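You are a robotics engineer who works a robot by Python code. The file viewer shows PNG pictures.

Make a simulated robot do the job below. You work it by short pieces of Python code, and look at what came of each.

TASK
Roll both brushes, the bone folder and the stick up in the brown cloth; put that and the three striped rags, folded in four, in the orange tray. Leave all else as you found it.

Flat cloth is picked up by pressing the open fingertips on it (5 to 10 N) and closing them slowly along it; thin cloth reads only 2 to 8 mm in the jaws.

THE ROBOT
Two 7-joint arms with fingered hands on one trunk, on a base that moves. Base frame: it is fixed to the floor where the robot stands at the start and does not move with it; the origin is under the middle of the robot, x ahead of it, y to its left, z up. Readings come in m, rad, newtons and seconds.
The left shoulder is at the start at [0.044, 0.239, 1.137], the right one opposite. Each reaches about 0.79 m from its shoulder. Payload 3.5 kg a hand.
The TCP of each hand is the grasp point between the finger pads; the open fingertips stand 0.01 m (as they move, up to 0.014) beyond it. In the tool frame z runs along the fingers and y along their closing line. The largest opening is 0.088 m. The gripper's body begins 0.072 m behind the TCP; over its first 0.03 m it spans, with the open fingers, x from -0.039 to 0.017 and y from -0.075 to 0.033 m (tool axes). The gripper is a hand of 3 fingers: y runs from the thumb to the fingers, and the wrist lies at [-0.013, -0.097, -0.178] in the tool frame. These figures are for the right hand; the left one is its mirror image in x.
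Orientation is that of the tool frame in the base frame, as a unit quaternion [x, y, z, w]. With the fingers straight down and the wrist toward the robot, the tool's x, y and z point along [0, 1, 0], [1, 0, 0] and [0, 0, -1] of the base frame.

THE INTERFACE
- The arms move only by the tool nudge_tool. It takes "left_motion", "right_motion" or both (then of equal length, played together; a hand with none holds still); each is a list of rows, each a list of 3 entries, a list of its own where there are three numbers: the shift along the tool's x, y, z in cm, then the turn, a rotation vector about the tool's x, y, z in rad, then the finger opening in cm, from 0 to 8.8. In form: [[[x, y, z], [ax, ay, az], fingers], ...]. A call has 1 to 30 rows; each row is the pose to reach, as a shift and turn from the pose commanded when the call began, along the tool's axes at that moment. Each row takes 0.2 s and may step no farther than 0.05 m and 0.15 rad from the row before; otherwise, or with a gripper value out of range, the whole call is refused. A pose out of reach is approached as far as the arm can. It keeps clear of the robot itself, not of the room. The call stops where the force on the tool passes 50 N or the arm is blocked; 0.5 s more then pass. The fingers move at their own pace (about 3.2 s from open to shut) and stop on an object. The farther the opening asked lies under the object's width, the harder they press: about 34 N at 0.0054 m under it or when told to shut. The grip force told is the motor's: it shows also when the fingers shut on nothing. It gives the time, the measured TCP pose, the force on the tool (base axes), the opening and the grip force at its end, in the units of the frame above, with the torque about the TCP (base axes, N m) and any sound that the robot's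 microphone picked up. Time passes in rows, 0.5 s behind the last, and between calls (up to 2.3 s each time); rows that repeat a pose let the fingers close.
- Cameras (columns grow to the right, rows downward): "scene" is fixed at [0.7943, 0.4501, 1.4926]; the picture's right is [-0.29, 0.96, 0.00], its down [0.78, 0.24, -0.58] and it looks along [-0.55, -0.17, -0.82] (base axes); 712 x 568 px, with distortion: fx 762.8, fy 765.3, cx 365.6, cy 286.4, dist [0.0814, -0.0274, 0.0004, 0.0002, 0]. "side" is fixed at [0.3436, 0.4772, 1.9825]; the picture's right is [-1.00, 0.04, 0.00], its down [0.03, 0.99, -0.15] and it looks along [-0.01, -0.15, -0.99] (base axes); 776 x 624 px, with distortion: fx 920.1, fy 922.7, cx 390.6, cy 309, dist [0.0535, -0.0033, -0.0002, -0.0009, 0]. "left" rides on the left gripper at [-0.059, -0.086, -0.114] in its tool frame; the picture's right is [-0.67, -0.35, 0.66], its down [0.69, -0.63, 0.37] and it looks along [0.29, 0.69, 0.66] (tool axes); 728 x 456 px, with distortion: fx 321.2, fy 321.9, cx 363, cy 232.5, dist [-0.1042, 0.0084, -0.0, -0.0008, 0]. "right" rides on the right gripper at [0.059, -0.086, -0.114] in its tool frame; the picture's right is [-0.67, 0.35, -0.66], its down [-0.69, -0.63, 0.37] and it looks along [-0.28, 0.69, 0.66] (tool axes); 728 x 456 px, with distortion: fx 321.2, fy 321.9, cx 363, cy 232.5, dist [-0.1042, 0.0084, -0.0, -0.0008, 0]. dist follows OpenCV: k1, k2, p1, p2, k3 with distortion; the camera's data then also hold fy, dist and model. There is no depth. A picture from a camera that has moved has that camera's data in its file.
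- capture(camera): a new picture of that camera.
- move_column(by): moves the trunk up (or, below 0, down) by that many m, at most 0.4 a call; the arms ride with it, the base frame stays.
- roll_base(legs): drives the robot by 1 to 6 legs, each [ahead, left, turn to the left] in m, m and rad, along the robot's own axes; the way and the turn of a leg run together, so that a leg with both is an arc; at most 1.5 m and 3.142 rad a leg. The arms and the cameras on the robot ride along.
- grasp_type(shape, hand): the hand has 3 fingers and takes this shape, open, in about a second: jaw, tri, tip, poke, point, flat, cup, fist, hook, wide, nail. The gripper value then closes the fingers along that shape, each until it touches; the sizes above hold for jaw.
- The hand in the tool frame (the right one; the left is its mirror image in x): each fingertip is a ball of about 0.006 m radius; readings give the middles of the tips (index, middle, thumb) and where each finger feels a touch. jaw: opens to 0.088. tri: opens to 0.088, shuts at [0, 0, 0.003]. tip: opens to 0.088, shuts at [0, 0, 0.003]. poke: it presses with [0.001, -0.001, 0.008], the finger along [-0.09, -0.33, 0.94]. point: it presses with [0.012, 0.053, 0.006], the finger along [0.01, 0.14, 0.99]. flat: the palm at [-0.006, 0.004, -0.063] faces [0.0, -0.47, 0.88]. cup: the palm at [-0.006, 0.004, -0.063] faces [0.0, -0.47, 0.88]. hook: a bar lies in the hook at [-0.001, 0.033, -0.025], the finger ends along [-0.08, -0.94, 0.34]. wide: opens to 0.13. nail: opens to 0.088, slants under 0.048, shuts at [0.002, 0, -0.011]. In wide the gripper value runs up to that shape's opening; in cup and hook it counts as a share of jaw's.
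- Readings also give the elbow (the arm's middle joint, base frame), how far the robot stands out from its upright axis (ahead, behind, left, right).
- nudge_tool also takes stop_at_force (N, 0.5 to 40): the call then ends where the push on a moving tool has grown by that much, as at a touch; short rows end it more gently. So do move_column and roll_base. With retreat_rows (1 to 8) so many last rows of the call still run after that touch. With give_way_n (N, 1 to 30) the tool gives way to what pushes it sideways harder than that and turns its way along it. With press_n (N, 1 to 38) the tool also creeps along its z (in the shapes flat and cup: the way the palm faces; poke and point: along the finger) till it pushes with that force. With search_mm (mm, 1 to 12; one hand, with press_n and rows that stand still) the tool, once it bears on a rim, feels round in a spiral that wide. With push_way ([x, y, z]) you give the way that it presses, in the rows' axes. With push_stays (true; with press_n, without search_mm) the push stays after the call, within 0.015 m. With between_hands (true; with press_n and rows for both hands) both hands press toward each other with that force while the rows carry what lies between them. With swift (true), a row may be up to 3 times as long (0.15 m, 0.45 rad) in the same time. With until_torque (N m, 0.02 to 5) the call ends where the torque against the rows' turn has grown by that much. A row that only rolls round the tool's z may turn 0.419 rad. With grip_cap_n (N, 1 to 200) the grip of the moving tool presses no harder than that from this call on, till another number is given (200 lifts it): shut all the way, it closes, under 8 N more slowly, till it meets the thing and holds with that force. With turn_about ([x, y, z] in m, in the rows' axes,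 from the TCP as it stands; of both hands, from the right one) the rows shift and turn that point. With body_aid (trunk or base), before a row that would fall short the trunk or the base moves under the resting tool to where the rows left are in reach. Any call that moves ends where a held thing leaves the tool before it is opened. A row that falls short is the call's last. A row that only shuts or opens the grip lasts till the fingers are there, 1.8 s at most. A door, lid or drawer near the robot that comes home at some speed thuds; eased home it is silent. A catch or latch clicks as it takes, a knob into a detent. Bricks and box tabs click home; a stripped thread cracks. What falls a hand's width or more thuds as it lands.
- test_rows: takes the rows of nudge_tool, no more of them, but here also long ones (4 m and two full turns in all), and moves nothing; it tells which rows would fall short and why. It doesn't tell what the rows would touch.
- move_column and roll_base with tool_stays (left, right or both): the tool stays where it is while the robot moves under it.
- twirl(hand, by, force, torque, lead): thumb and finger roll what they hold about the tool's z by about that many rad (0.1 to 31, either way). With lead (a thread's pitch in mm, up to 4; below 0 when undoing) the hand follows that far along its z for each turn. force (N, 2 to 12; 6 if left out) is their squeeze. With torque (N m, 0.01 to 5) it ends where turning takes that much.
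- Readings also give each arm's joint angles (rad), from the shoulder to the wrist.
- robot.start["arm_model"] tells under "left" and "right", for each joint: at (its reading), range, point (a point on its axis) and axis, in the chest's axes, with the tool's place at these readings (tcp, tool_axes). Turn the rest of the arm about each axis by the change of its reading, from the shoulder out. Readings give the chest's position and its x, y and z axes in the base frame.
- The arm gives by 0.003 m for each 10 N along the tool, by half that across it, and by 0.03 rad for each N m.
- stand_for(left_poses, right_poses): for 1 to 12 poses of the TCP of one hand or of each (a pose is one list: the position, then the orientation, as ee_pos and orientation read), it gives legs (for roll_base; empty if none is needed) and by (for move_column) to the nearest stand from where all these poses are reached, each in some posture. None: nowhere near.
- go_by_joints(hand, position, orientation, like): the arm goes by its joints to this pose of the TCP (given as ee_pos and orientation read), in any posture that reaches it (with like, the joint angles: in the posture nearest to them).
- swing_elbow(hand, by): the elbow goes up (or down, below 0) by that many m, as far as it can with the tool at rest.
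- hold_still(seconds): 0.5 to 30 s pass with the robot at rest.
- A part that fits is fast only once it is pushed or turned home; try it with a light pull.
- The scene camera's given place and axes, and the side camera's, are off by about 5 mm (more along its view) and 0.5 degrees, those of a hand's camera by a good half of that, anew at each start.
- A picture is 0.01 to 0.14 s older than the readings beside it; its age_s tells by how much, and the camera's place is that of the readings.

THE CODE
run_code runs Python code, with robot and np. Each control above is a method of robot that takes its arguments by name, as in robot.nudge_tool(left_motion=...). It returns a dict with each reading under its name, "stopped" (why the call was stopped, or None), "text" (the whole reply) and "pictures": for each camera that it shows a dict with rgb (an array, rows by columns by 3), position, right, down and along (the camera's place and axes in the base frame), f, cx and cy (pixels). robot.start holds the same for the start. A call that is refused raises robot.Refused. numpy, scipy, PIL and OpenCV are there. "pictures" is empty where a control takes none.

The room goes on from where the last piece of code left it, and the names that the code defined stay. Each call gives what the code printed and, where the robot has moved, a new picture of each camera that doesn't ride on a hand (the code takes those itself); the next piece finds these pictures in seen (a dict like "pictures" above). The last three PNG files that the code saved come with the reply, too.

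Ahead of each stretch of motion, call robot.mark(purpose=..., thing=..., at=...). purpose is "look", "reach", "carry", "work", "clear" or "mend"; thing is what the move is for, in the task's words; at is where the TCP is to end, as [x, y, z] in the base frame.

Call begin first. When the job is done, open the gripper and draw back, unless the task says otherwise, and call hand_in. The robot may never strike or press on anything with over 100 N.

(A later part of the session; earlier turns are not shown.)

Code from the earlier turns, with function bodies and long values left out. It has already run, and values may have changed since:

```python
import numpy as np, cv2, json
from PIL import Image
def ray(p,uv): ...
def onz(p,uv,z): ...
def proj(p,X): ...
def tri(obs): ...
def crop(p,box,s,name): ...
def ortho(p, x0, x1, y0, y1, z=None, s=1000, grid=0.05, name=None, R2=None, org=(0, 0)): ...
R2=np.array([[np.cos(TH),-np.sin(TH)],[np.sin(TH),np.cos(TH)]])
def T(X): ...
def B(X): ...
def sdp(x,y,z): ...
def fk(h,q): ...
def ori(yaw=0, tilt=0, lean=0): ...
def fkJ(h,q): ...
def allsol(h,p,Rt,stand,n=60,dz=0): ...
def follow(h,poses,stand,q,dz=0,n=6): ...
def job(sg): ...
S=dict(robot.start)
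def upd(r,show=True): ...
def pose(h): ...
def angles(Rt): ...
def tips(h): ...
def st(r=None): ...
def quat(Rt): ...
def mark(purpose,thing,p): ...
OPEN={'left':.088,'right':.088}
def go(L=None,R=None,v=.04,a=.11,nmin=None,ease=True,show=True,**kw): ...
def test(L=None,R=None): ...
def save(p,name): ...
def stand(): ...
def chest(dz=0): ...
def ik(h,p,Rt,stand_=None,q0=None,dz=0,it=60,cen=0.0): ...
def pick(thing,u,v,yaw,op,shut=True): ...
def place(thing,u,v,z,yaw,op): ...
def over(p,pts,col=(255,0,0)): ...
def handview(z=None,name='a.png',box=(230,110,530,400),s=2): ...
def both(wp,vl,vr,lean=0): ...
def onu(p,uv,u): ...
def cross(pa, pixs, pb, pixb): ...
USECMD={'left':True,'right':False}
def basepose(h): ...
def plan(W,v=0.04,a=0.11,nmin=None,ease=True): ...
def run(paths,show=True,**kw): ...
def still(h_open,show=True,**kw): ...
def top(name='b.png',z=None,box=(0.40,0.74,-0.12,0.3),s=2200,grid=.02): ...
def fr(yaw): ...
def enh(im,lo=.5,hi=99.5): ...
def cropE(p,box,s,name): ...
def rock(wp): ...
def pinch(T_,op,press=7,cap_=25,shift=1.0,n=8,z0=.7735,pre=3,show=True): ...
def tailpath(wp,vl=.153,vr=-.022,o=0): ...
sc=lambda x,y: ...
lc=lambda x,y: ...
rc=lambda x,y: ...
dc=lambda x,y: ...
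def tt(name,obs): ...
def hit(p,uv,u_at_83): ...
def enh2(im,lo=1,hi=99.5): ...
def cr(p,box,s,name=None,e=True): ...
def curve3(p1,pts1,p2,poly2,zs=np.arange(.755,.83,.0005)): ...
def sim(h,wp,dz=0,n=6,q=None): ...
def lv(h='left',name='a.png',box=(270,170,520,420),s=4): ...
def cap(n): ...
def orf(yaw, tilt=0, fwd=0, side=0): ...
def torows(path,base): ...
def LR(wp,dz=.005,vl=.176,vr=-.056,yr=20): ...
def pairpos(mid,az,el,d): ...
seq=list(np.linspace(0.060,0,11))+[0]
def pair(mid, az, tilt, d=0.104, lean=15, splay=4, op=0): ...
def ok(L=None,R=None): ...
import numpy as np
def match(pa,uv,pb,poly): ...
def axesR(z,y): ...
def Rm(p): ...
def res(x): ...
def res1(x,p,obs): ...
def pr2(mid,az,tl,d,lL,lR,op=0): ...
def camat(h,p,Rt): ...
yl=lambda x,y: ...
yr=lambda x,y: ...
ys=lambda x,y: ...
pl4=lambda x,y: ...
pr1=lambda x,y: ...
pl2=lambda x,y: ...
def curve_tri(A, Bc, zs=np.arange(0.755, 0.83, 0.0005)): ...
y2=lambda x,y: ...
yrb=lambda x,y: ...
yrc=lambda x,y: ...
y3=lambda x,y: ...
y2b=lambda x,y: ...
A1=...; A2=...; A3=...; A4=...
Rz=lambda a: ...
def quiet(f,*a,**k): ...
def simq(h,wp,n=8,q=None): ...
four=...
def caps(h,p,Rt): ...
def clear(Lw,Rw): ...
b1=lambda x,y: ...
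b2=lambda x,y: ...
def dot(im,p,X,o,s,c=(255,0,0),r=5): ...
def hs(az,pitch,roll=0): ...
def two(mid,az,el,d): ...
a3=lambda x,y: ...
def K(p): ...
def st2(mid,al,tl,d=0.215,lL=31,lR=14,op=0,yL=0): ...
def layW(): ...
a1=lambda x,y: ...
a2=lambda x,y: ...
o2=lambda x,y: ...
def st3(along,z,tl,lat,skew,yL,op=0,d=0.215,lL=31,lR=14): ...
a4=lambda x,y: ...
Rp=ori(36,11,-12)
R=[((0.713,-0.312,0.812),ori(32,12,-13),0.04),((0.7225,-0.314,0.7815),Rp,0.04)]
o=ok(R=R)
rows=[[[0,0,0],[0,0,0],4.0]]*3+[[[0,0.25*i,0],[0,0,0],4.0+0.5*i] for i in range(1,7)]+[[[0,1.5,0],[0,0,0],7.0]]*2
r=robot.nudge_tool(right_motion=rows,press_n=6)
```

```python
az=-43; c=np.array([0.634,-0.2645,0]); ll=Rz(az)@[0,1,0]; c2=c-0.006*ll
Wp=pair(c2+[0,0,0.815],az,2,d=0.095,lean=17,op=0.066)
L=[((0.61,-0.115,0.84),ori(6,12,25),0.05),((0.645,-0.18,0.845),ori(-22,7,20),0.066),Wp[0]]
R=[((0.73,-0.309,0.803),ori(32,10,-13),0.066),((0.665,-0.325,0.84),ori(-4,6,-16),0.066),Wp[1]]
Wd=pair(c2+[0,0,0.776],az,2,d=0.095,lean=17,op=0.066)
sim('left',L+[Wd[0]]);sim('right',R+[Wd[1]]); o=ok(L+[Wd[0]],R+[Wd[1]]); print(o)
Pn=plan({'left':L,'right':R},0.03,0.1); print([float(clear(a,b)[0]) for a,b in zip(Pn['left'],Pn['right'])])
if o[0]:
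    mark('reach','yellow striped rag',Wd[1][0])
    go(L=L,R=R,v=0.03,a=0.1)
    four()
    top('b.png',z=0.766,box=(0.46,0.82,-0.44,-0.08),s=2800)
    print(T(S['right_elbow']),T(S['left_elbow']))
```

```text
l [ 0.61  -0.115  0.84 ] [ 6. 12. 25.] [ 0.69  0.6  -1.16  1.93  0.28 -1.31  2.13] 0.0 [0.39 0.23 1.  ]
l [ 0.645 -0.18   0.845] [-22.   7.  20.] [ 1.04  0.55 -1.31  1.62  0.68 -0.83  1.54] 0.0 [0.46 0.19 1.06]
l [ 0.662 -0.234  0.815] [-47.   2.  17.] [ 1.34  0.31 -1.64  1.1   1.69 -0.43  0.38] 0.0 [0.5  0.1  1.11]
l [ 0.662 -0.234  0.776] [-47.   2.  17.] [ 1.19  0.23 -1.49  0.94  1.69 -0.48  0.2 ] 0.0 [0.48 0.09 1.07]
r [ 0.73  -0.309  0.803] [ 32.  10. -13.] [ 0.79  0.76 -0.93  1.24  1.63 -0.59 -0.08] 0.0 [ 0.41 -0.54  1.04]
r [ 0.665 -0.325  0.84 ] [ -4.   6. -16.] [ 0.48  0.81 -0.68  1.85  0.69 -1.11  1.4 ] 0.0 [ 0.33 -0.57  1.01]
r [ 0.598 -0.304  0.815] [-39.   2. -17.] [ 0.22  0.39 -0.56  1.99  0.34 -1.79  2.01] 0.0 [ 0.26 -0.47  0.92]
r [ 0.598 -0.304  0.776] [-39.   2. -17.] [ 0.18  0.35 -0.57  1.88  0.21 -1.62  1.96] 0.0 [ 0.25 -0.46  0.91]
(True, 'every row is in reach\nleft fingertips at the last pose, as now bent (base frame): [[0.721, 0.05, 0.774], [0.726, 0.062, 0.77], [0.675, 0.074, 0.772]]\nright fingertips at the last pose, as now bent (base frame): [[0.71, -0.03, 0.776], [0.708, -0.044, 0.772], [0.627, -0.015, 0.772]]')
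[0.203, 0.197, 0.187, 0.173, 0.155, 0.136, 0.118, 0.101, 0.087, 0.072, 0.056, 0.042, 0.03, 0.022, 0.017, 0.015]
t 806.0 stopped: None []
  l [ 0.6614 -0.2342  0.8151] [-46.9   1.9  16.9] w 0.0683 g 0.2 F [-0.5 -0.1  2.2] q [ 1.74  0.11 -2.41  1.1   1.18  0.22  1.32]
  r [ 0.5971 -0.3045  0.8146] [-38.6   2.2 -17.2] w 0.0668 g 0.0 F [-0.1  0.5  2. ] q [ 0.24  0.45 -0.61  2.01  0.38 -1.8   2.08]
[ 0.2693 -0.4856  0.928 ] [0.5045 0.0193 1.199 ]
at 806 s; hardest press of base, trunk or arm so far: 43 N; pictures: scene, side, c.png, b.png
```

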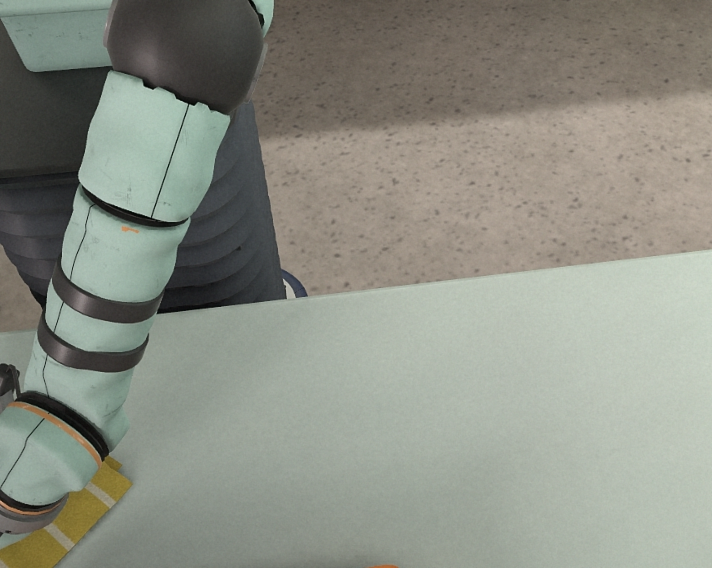

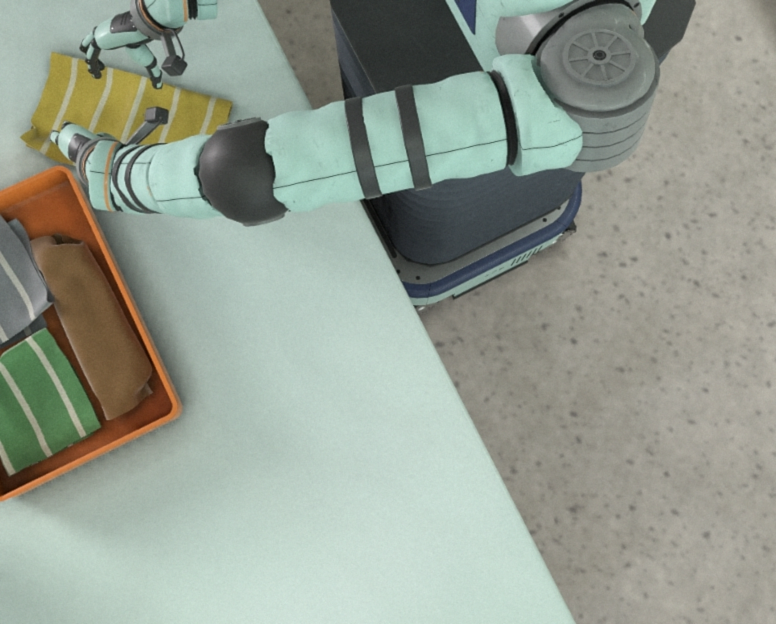

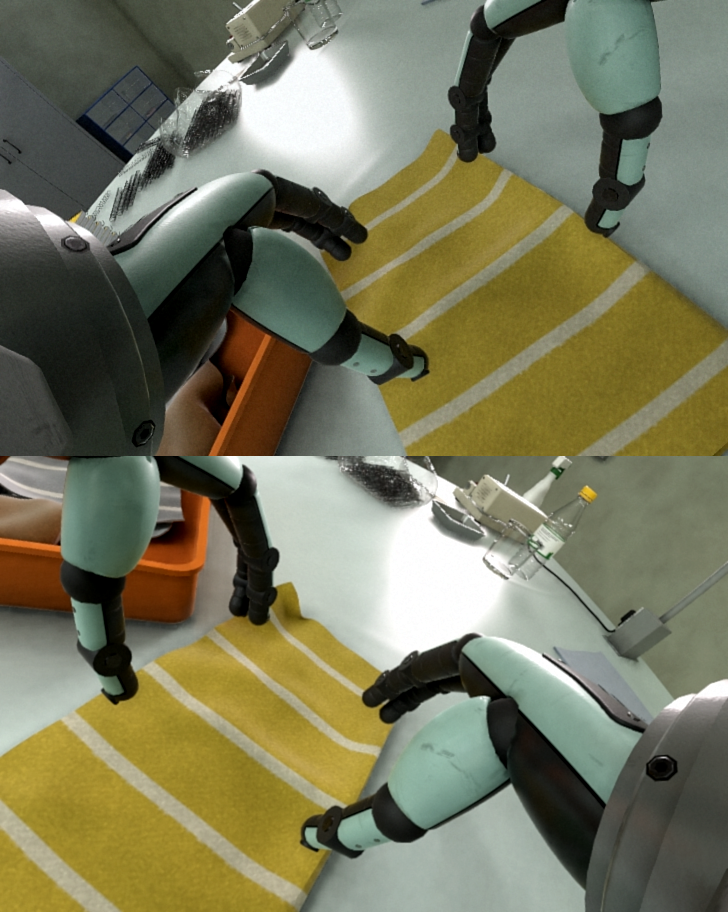

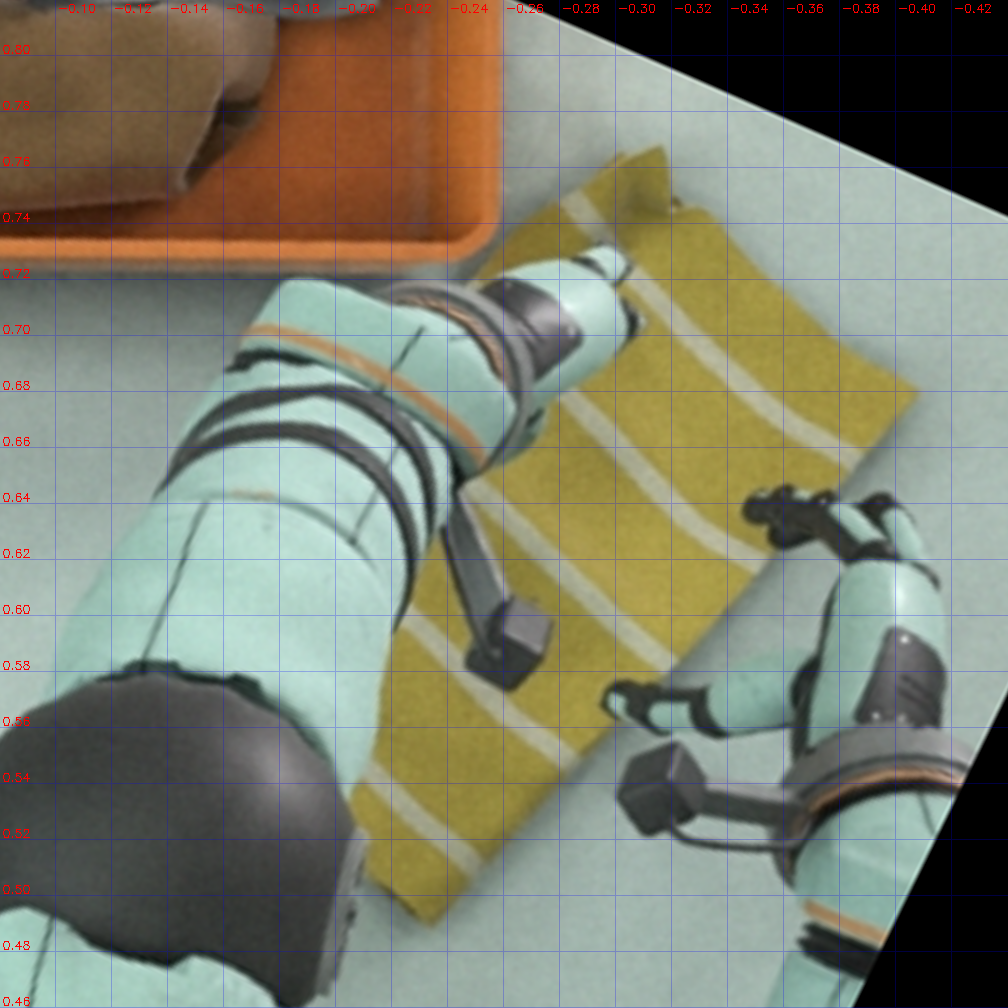

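```python
cr(A2,(240,105,340,195),9,'a.png')
im=ortho(A2,0.46,0.82,-0.44,-0.08,z=0.766,s=2400,R2=R2,grid=.02); im2=ortho(A1,0.46,0.82,-0.44,-0.08,z=0.766,s=2400,R2=R2,grid=.02)
for I in(im,im2):
    for h in('left','right'):
        for X in tips(h): cv2.circle(I,(int((-0.08-X[1])*2400),int((0.82-X[0])*2400)),12,(255,0,0),2)
Image.fromarray(np.hstack([im2,im])).save('b.png')
cr(A4,(10,100,80,170),12,'c.png')
print([T(onz(A3,uv,0.765)).round(4) for uv in [(133,484),(124,466)]])
```

```text
[array([ 0.5971, -0.1186,  0.765 ]), array([ 0.5772, -0.1282,  0.765 ])]
at 806 s; hardest press of base, trunk or arm so far: 43 N; pictures: a.png, b.png, c.png
```

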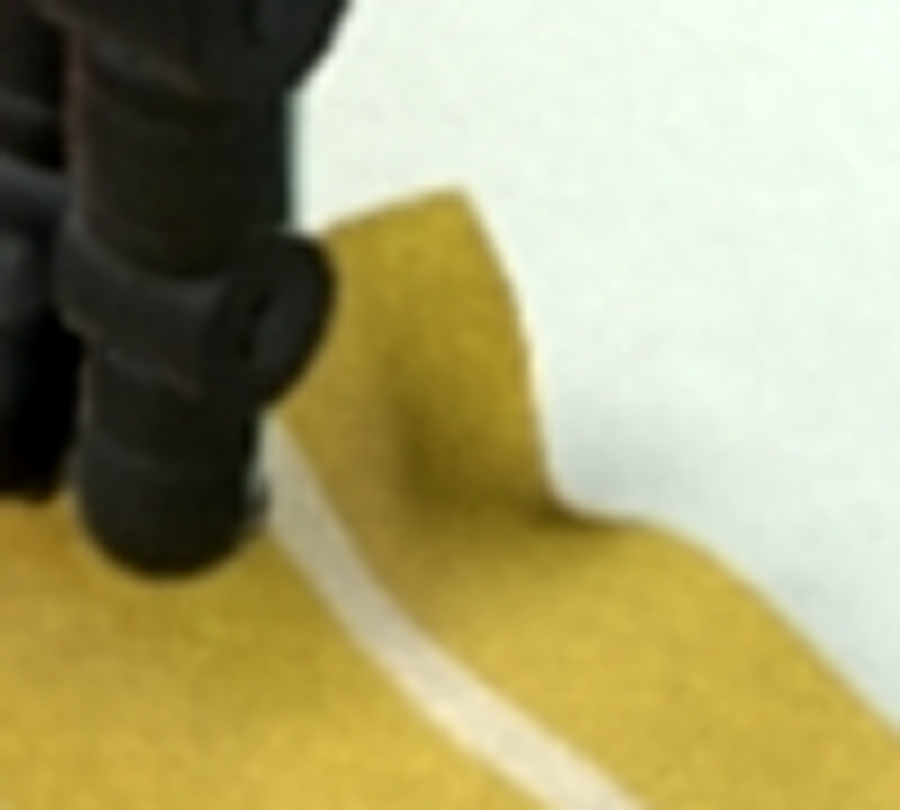

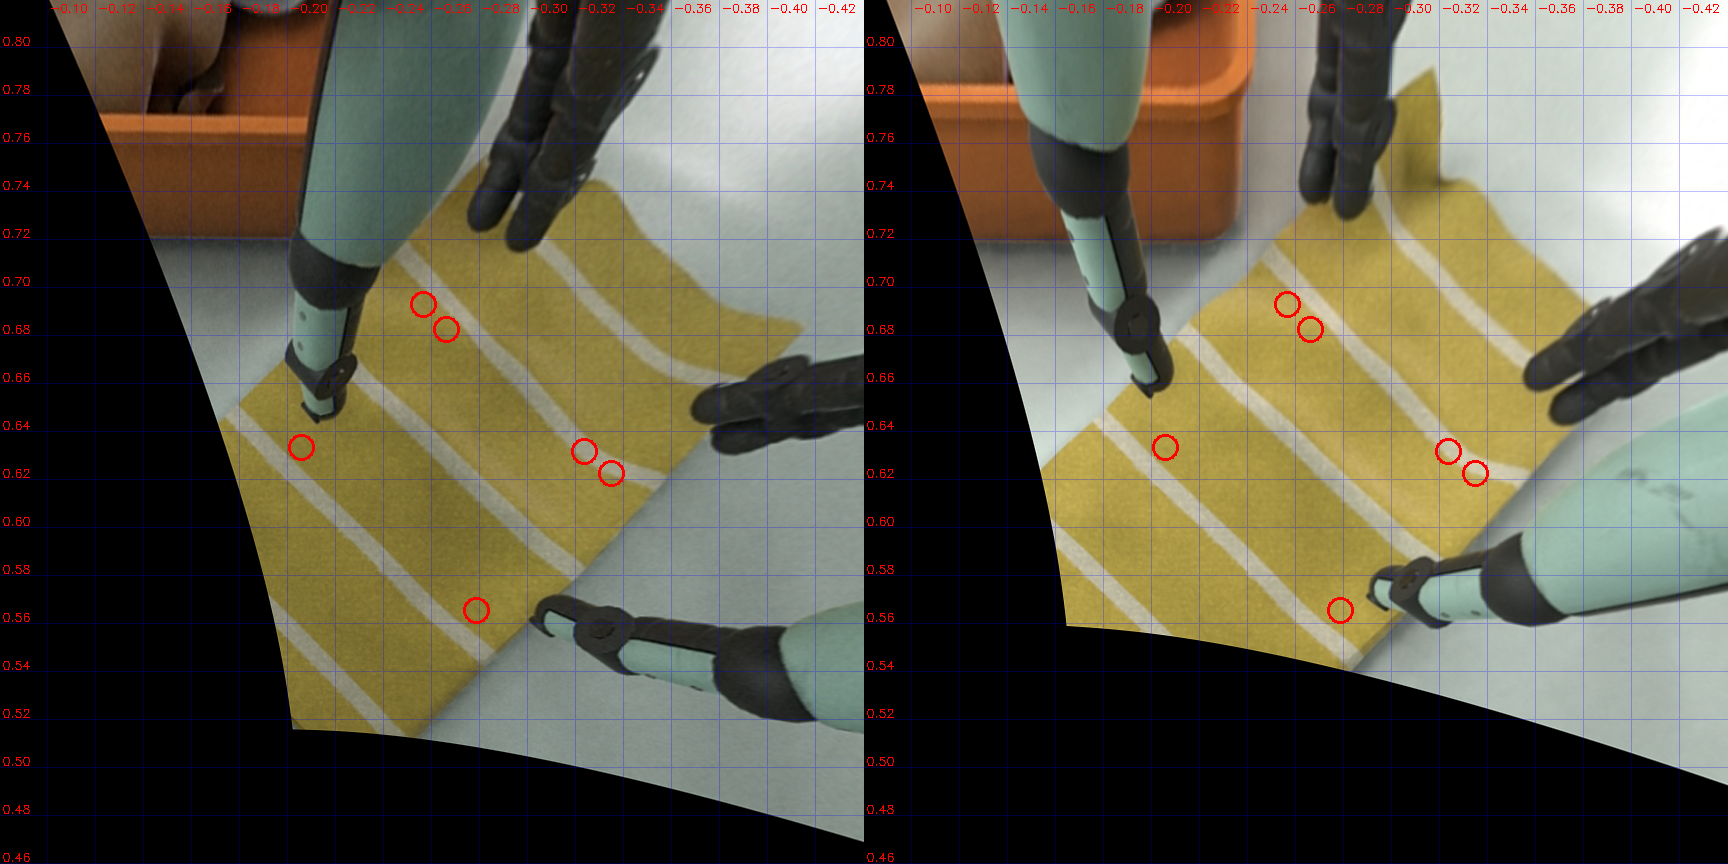

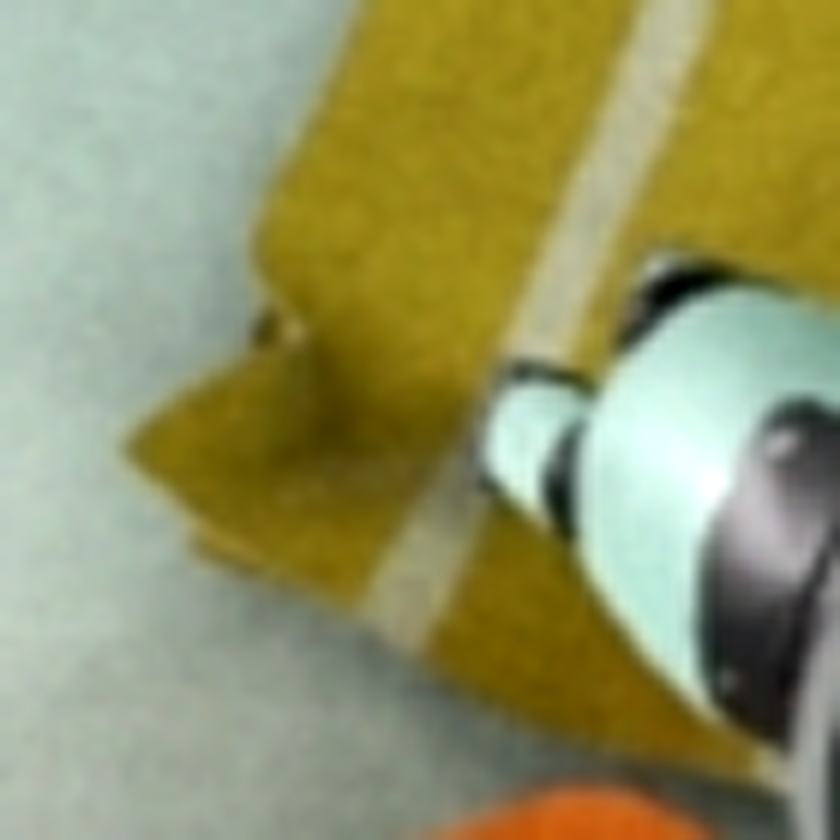

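```python
c2=c2+0.0012*(Rz(az)@[1,0,0])
Wd=pair(c2+[0,0,0.7765],az,2,d=0.095,lean=17,op=0.066)
mark('reach','yellow striped rag',Wd[1][0])
go(L=[Wd[0]],R=[Wd[1]],v=0.015)
still({'left':[0.066]*5,'right':[0.066]*5},press_n=7)
still({'left':seq,'right':seq},grip_cap_n=28)
four()
print(T(S['right_elbow']),T(S['left_elbow']))
```

```text
t 807.4 stopped: None []
  l [ 0.6632 -0.2348  0.7761] [-46.9   1.9  16.9] w 0.0683 g 0.2 F [0.7 0.6 2.8] q [ 1.61  0.06 -2.39  0.95  0.94  0.23  1.49]
  r [ 0.5987 -0.3041  0.7761] [-39.1   2.1 -17. ] w 0.0668 g 0.1 F [-2.9 -1.3  1.8] q [ 0.25  0.47 -0.68  1.9   0.3  -1.67  2.12]
t 808.9 stopped: None []
  l [ 0.6622 -0.2353  0.7732] [-46.9   2.   16.9] w 0.0343 g 1.7 F [0.8 0.1 4.7] q [ 1.6   0.06 -2.39  0.94  0.94  0.23  1.48]
  r [ 0.5991 -0.304   0.7728] [-39.1   2.4 -16.6] w 0.0668 g 0.1 F [-1.4 -0.8  2. ] q [ 0.25  0.46 -0.68  1.88  0.29 -1.66  2.12]
t 812.5 stopped: stopped in row 3 (right hand): the held thing left the tool; the commanded pose is now the measured one []
  l [ 0.6629 -0.2358  0.7737] [-46.9   2.   16.9] w 0.0493 g 0.1 F [-0.7  0.2  4.4] q [ 1.6   0.06 -2.4   0.93  0.93  0.24  1.49]
  r [ 0.5991 -0.3038  0.7729] [-39.1   2.3 -16.6] w 0.0473 g 0.0 F [-1.4 -0.8  2.2] q [ 0.25  0.46 -0.68  1.88  0.29 -1.66  2.12]
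[ 0.2716 -0.4877  0.928 ] [0.4979 0.0169 1.152 ]
at 812 s; hardest press of base, trunk or arm so far: 43 N; pictures: scene, side, c.png
```

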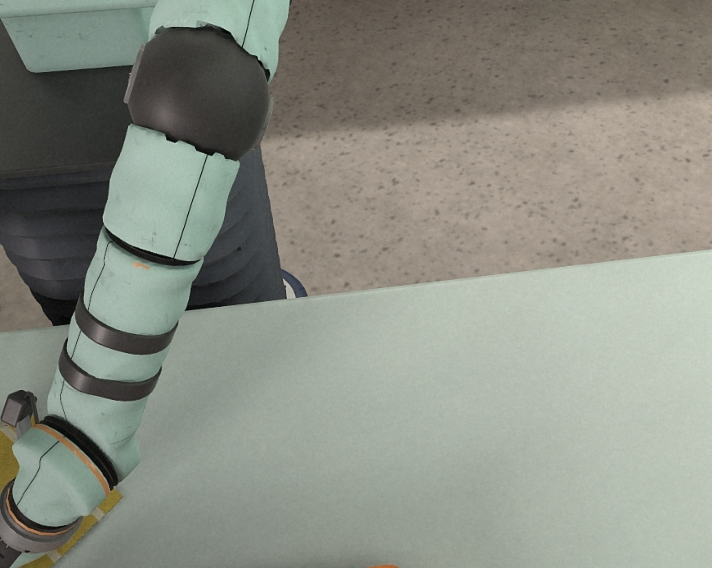

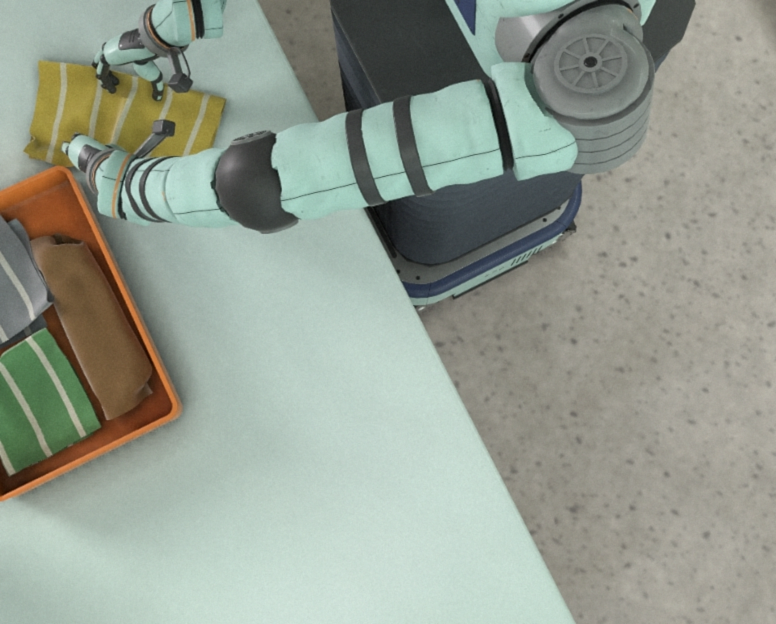

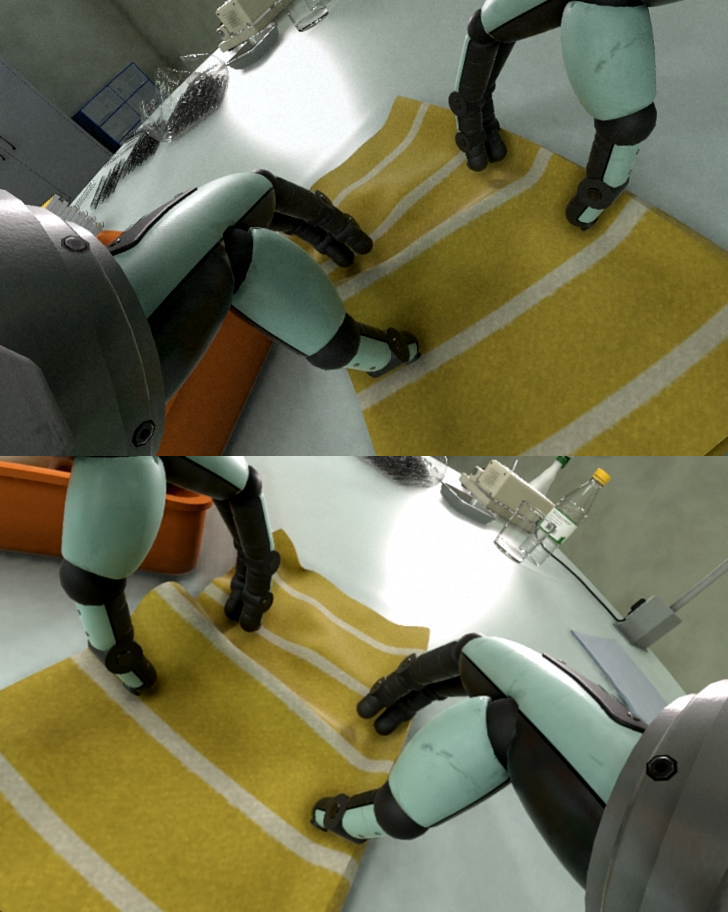

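```python
s2_=[0.042,0.036,0.030,0.024,0.018,0.012,0.006,0,0]
r=still({'left':s2_,'right':s2_},grip_cap_n=28)
four()
```

```text
t 813.4 stopped: stopped in row 2 (right hand): the held thing left the tool; the commanded pose is now the measured one []
  l [ 0.6631 -0.2356  0.7736] [-46.9   2.   16.9] w 0.0367 g 21.5 F [ 0.1 -0.2  3.7] q [ 1.6   0.06 -2.4   0.93  0.93  0.24  1.49]
  r [ 0.5991 -0.3039  0.7728] [-39.1   2.4 -16.6] w 0.0301 g 0.1 F [-1.5 -0.9  2.1] q [ 0.25  0.46 -0.68  1.88  0.29 -1.66  2.12]
at 814 s; hardest press of base, trunk or arm so far: 43 N; pictures: scene, side, c.png
```

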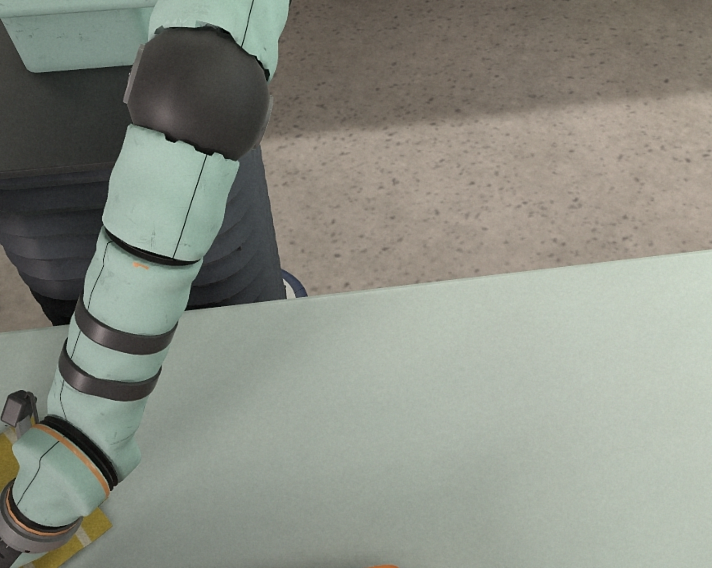

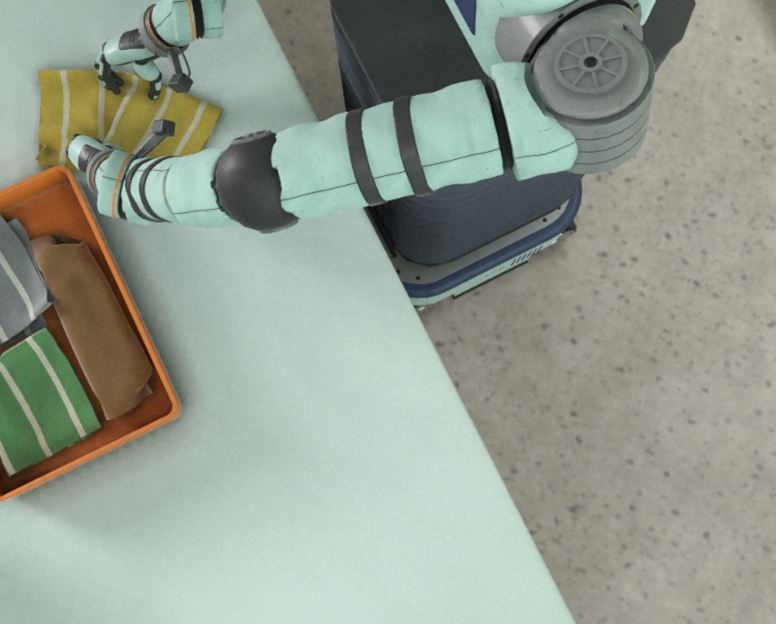

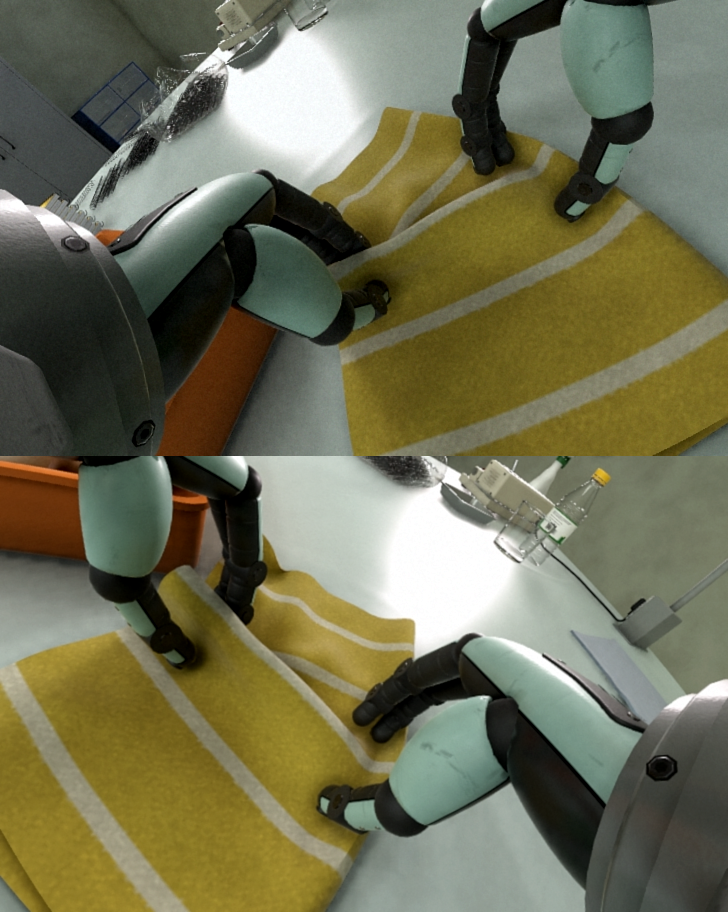

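```python
print(tips('right'),tips('left'),S['right_gripper_width'],S['left_gripper_width'])
r=robot.nudge_tool(right_motion=[[[0,0,0],[0,0,0],3.6]]*7,press_n=8); upd(r); USECMD['right']=False
print(tips('right'),tips('left'))
four()
```

```text
[[ 0.6208 -0.3136  0.771 ]
 [ 0.6123 -0.3249  0.7682]
 [ 0.5824 -0.2895  0.7698]] [[ 0.6745 -0.2565  0.773 ]
 [ 0.6863 -0.2483  0.7691]
 [ 0.6466 -0.2191  0.7707]] 0.0301 0.0367
t 816.3 stopped: None []
  l [ 0.6627 -0.2355  0.7739] [-46.9   2.   16.9] w 0.0154 g 0.7 F [ 0.2 -0.1  4.2] q [ 1.6   0.06 -2.4   0.93  0.93  0.24  1.49]
  r [ 0.5996 -0.3033  0.7722] [-39.1   2.5 -16.6] w 0.0336 g 0.0 F [-2.5 -1.7  7.5] q [ 0.26  0.46 -0.68  1.88  0.28 -1.66  2.12]
[[ 0.6218 -0.314   0.7713]
 [ 0.6128 -0.3244  0.7676]
 [ 0.581  -0.2864  0.7687]] [[ 0.6665 -0.2482  0.7729]
 [ 0.6796 -0.2422  0.7689]
 [ 0.6545 -0.2277  0.7718]]
at 816 s; hardest press of base, trunk or arm so far: 43 N; pictures: scene, side, c.png
```

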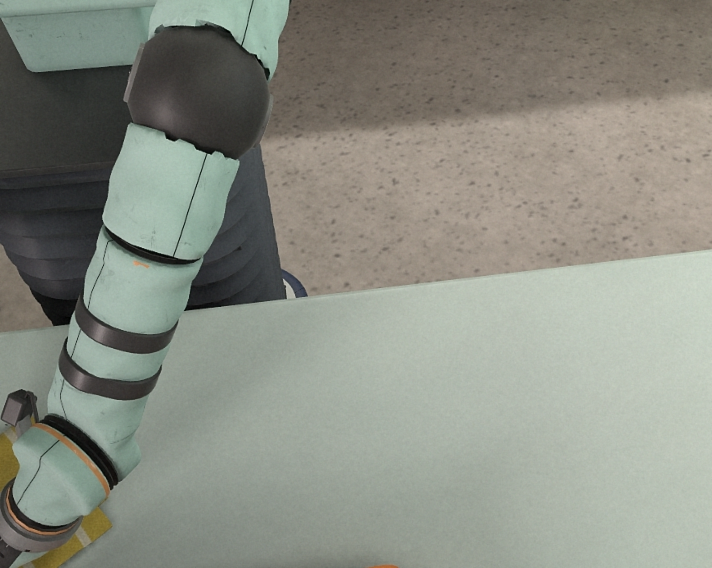

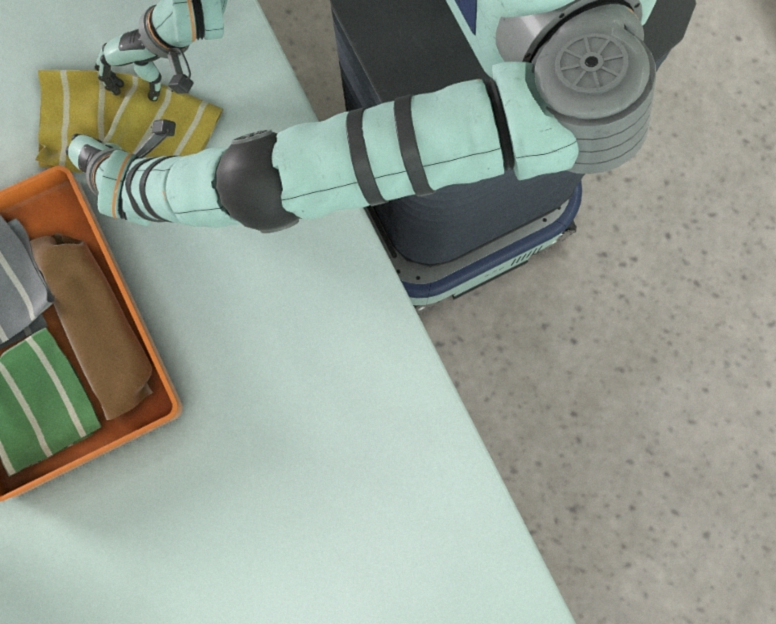

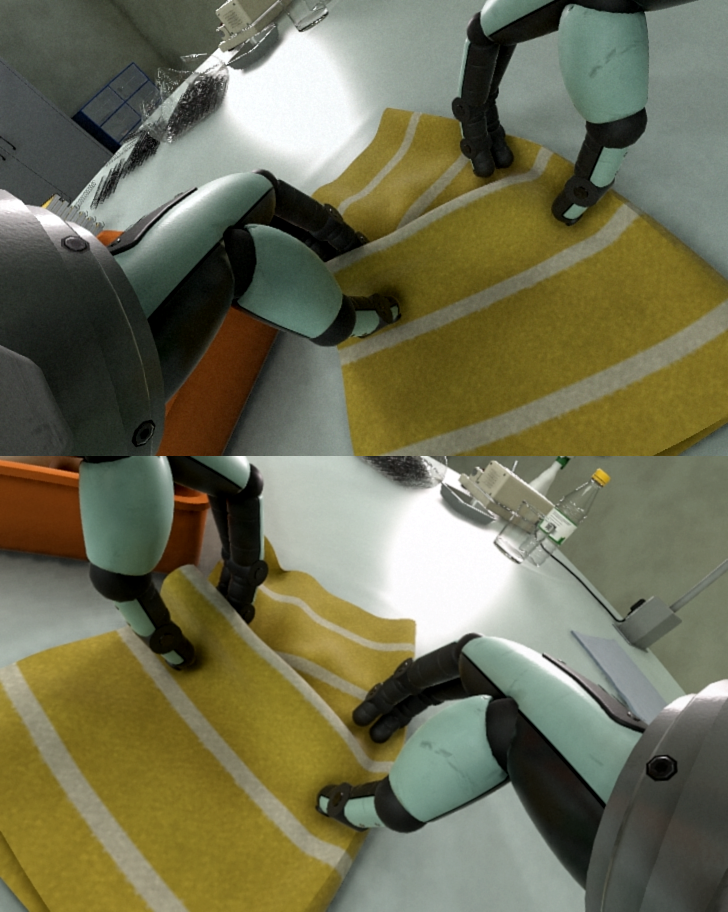

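```python
im=ortho(A2,0.54,0.72,-0.37,-0.19,z=0.767,s=4800,R2=R2,grid=.01); im2=ortho(A1,0.54,0.72,-0.37,-0.19,z=0.767,s=4800,R2=R2,grid=.01)
for I in(im,im2):
    for h in('left','right'):
        for X in tips(h): cv2.circle(I,(int((-0.19-X[1])*4800),int((0.72-X[0])*4800)),12,(255,0,0),2)
Image.fromarray(np.hstack([im2,im])).save('b.png')
top('a.png',z=0.766,box=(0.46,0.82,-0.44,-0.08),s=2800);
```

```text
at 816 s; hardest press of base, trunk or arm so far: 43 N; pictures: b.png, a.png
```

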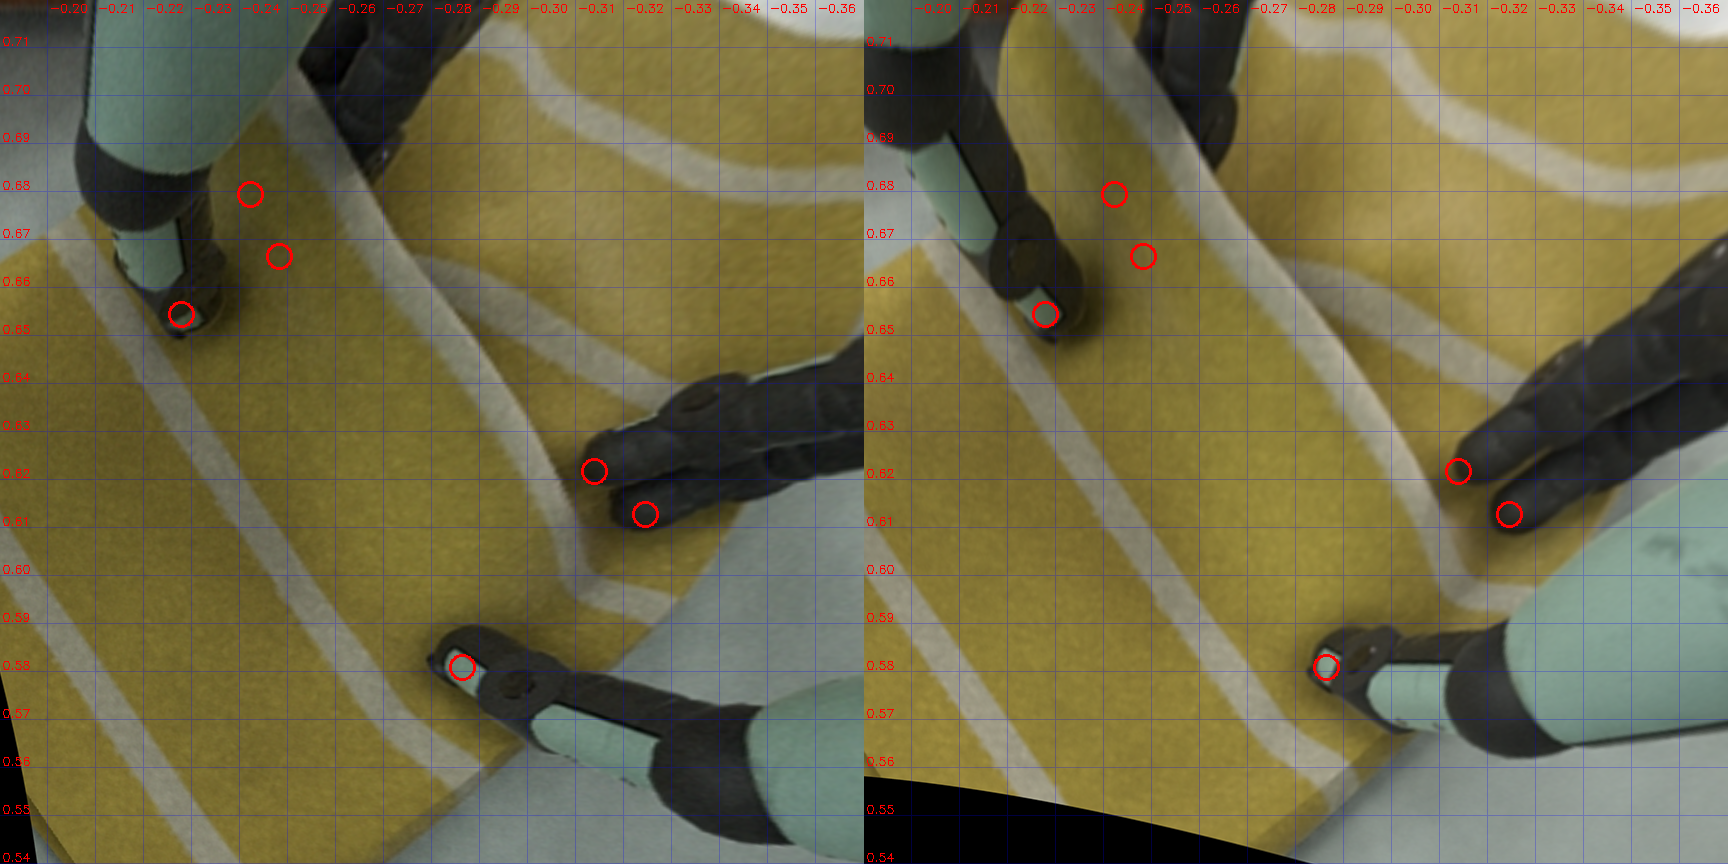

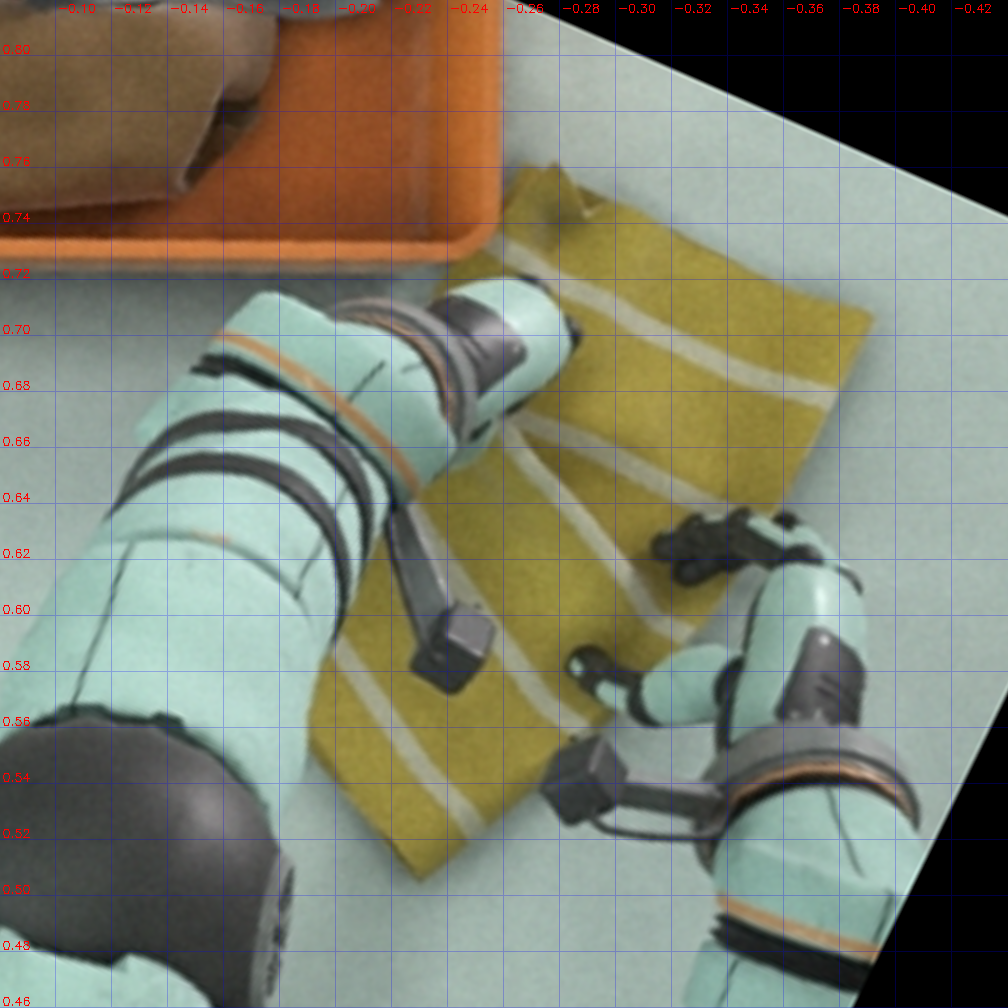

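```python
pr_,Rr_=pose('right'); a_=Rz(-41)@[1,0,0]
mark('mend','yellow striped rag',pr_+0.008*a_)
Rr_=Wd[1][1]
go(R=[(pr_+[0,0,0.011]+0.002*a_,Rr_,0.036),(pr_+[0,0,0.011]+0.008*a_,Rr_,0.046),(pr_+[0,0,0.0005]+0.008*a_,Rr_,0.046)],v=0.008,nmin=2)
r=robot.nudge_tool(right_motion=[[[0,0,0],[0,0,0],4.6]]*6,press_n=8); upd(r); USECMD['right']=False
s2_=[0.040,0.034,0.028,0.022,0.016,0.010,0.004,0,0]
r=still({'left':[0.015]*5+[0.010,0.004,0,0],'right':s2_},grip_cap_n=28)
four()
```

```text
t 818.3 stopped: None []
  l [ 0.6628 -0.2355  0.7739] [-46.9   2.   16.9] w 0.0154 g 0.3 F [ 0.  -0.1  4.3] q [ 1.6   0.06 -2.4   0.93  0.93  0.24  1.49]
  r [ 0.6057 -0.3086  0.7718] [-39.1   2.1 -17. ] w 0.0458 g 0.0 F [ 0.5 -0.3  4.6] q [ 0.26  0.47 -0.66  1.87  0.29 -1.63  2.1 ]
t 819.6 stopped: None []
  l [ 0.6626 -0.2354  0.7739] [-46.9   2.   16.9] w 0.0154 g 0.5 F [0.3 0.1 4.1] q [ 1.6   0.05 -2.4   0.93  0.93  0.24  1.5 ]
  r [ 0.6062 -0.3086  0.7719] [-39.1   2.3 -16.9] w 0.0458 g 0.2 F [-2.6  0.1  7.1] q [ 0.26  0.47 -0.66  1.86  0.29 -1.63  2.1 ]
t 823.4 stopped: None []
  l [ 0.6627 -0.2355  0.7738] [-46.9   2.   16.9] w 0.0059 g 28.3 F [-0.9 -1.2  4.3] q [ 1.6   0.05 -2.4   0.93  0.93  0.24  1.5 ]
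  r [ 0.6067 -0.3082  0.7715] [-39.1   2.1 -17. ] w 0.0073 g 27.7 F [-0.6  0.2  7.1] q [ 0.26  0.47 -0.66  1.86  0.29 -1.63  2.09]
at 823 s; hardest press of base, trunk or arm so far: 43 N; pictures: scene, side, c.png
```

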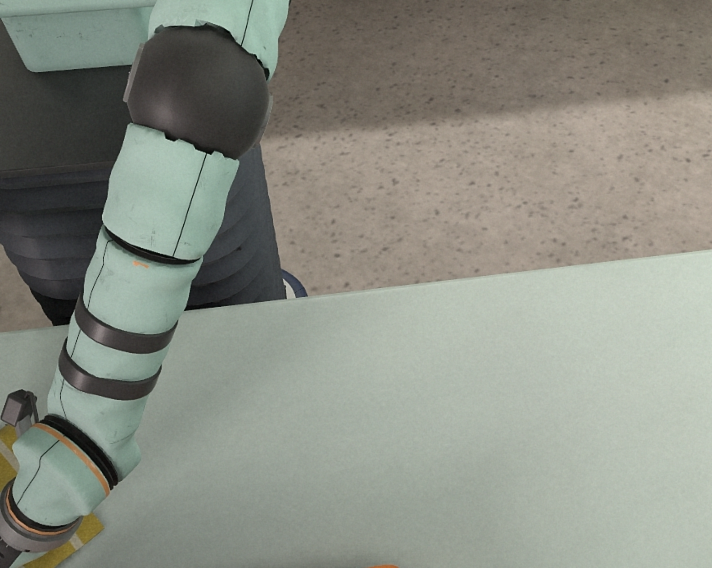

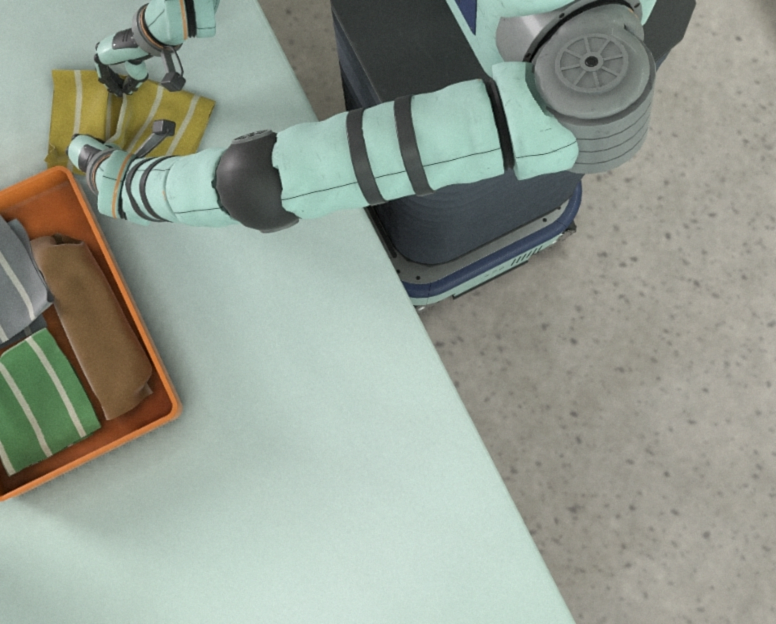

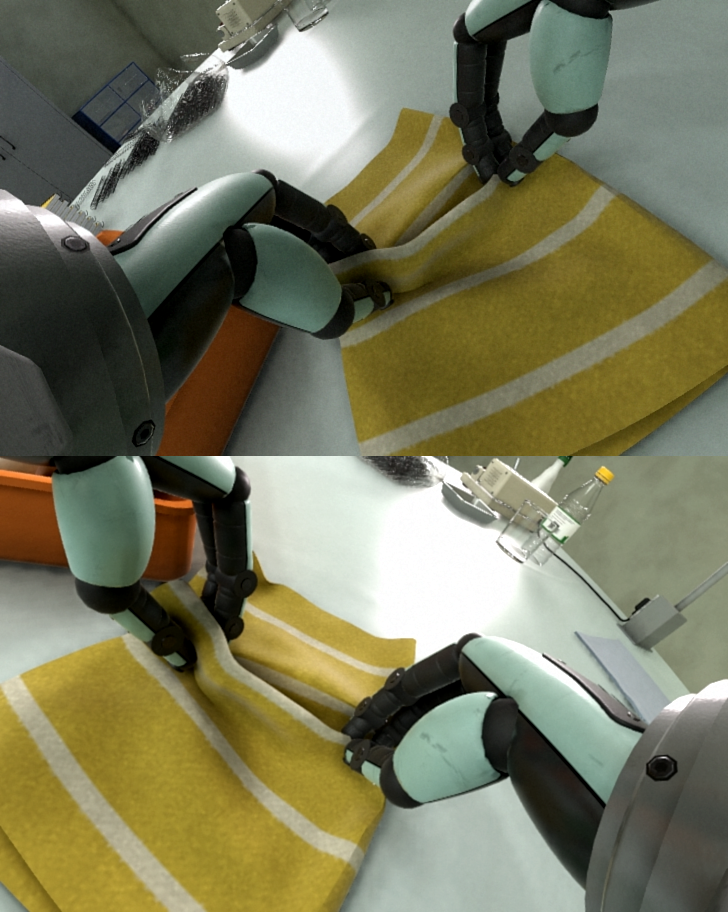

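```python
cr(A1,(420,110,600,260),6,'a.png')
cr(A2,(250,190,430,360),6,'b.png')
cr(A4,(40,50,200,170),7,'c.png')
print(tips('right'),tips('left'))
```

```text
[[ 0.6186 -0.3088  0.7702]
 [ 0.6093 -0.3201  0.7673]
 [ 0.6072 -0.308   0.7725]] [[ 0.6631 -0.2462  0.7731]
 [ 0.6715 -0.2363  0.7701]
 [ 0.6588 -0.2331  0.7729]]
at 823 s; hardest press of base, trunk or arm so far: 43 N; pictures: a.png, b.png, c.png
```

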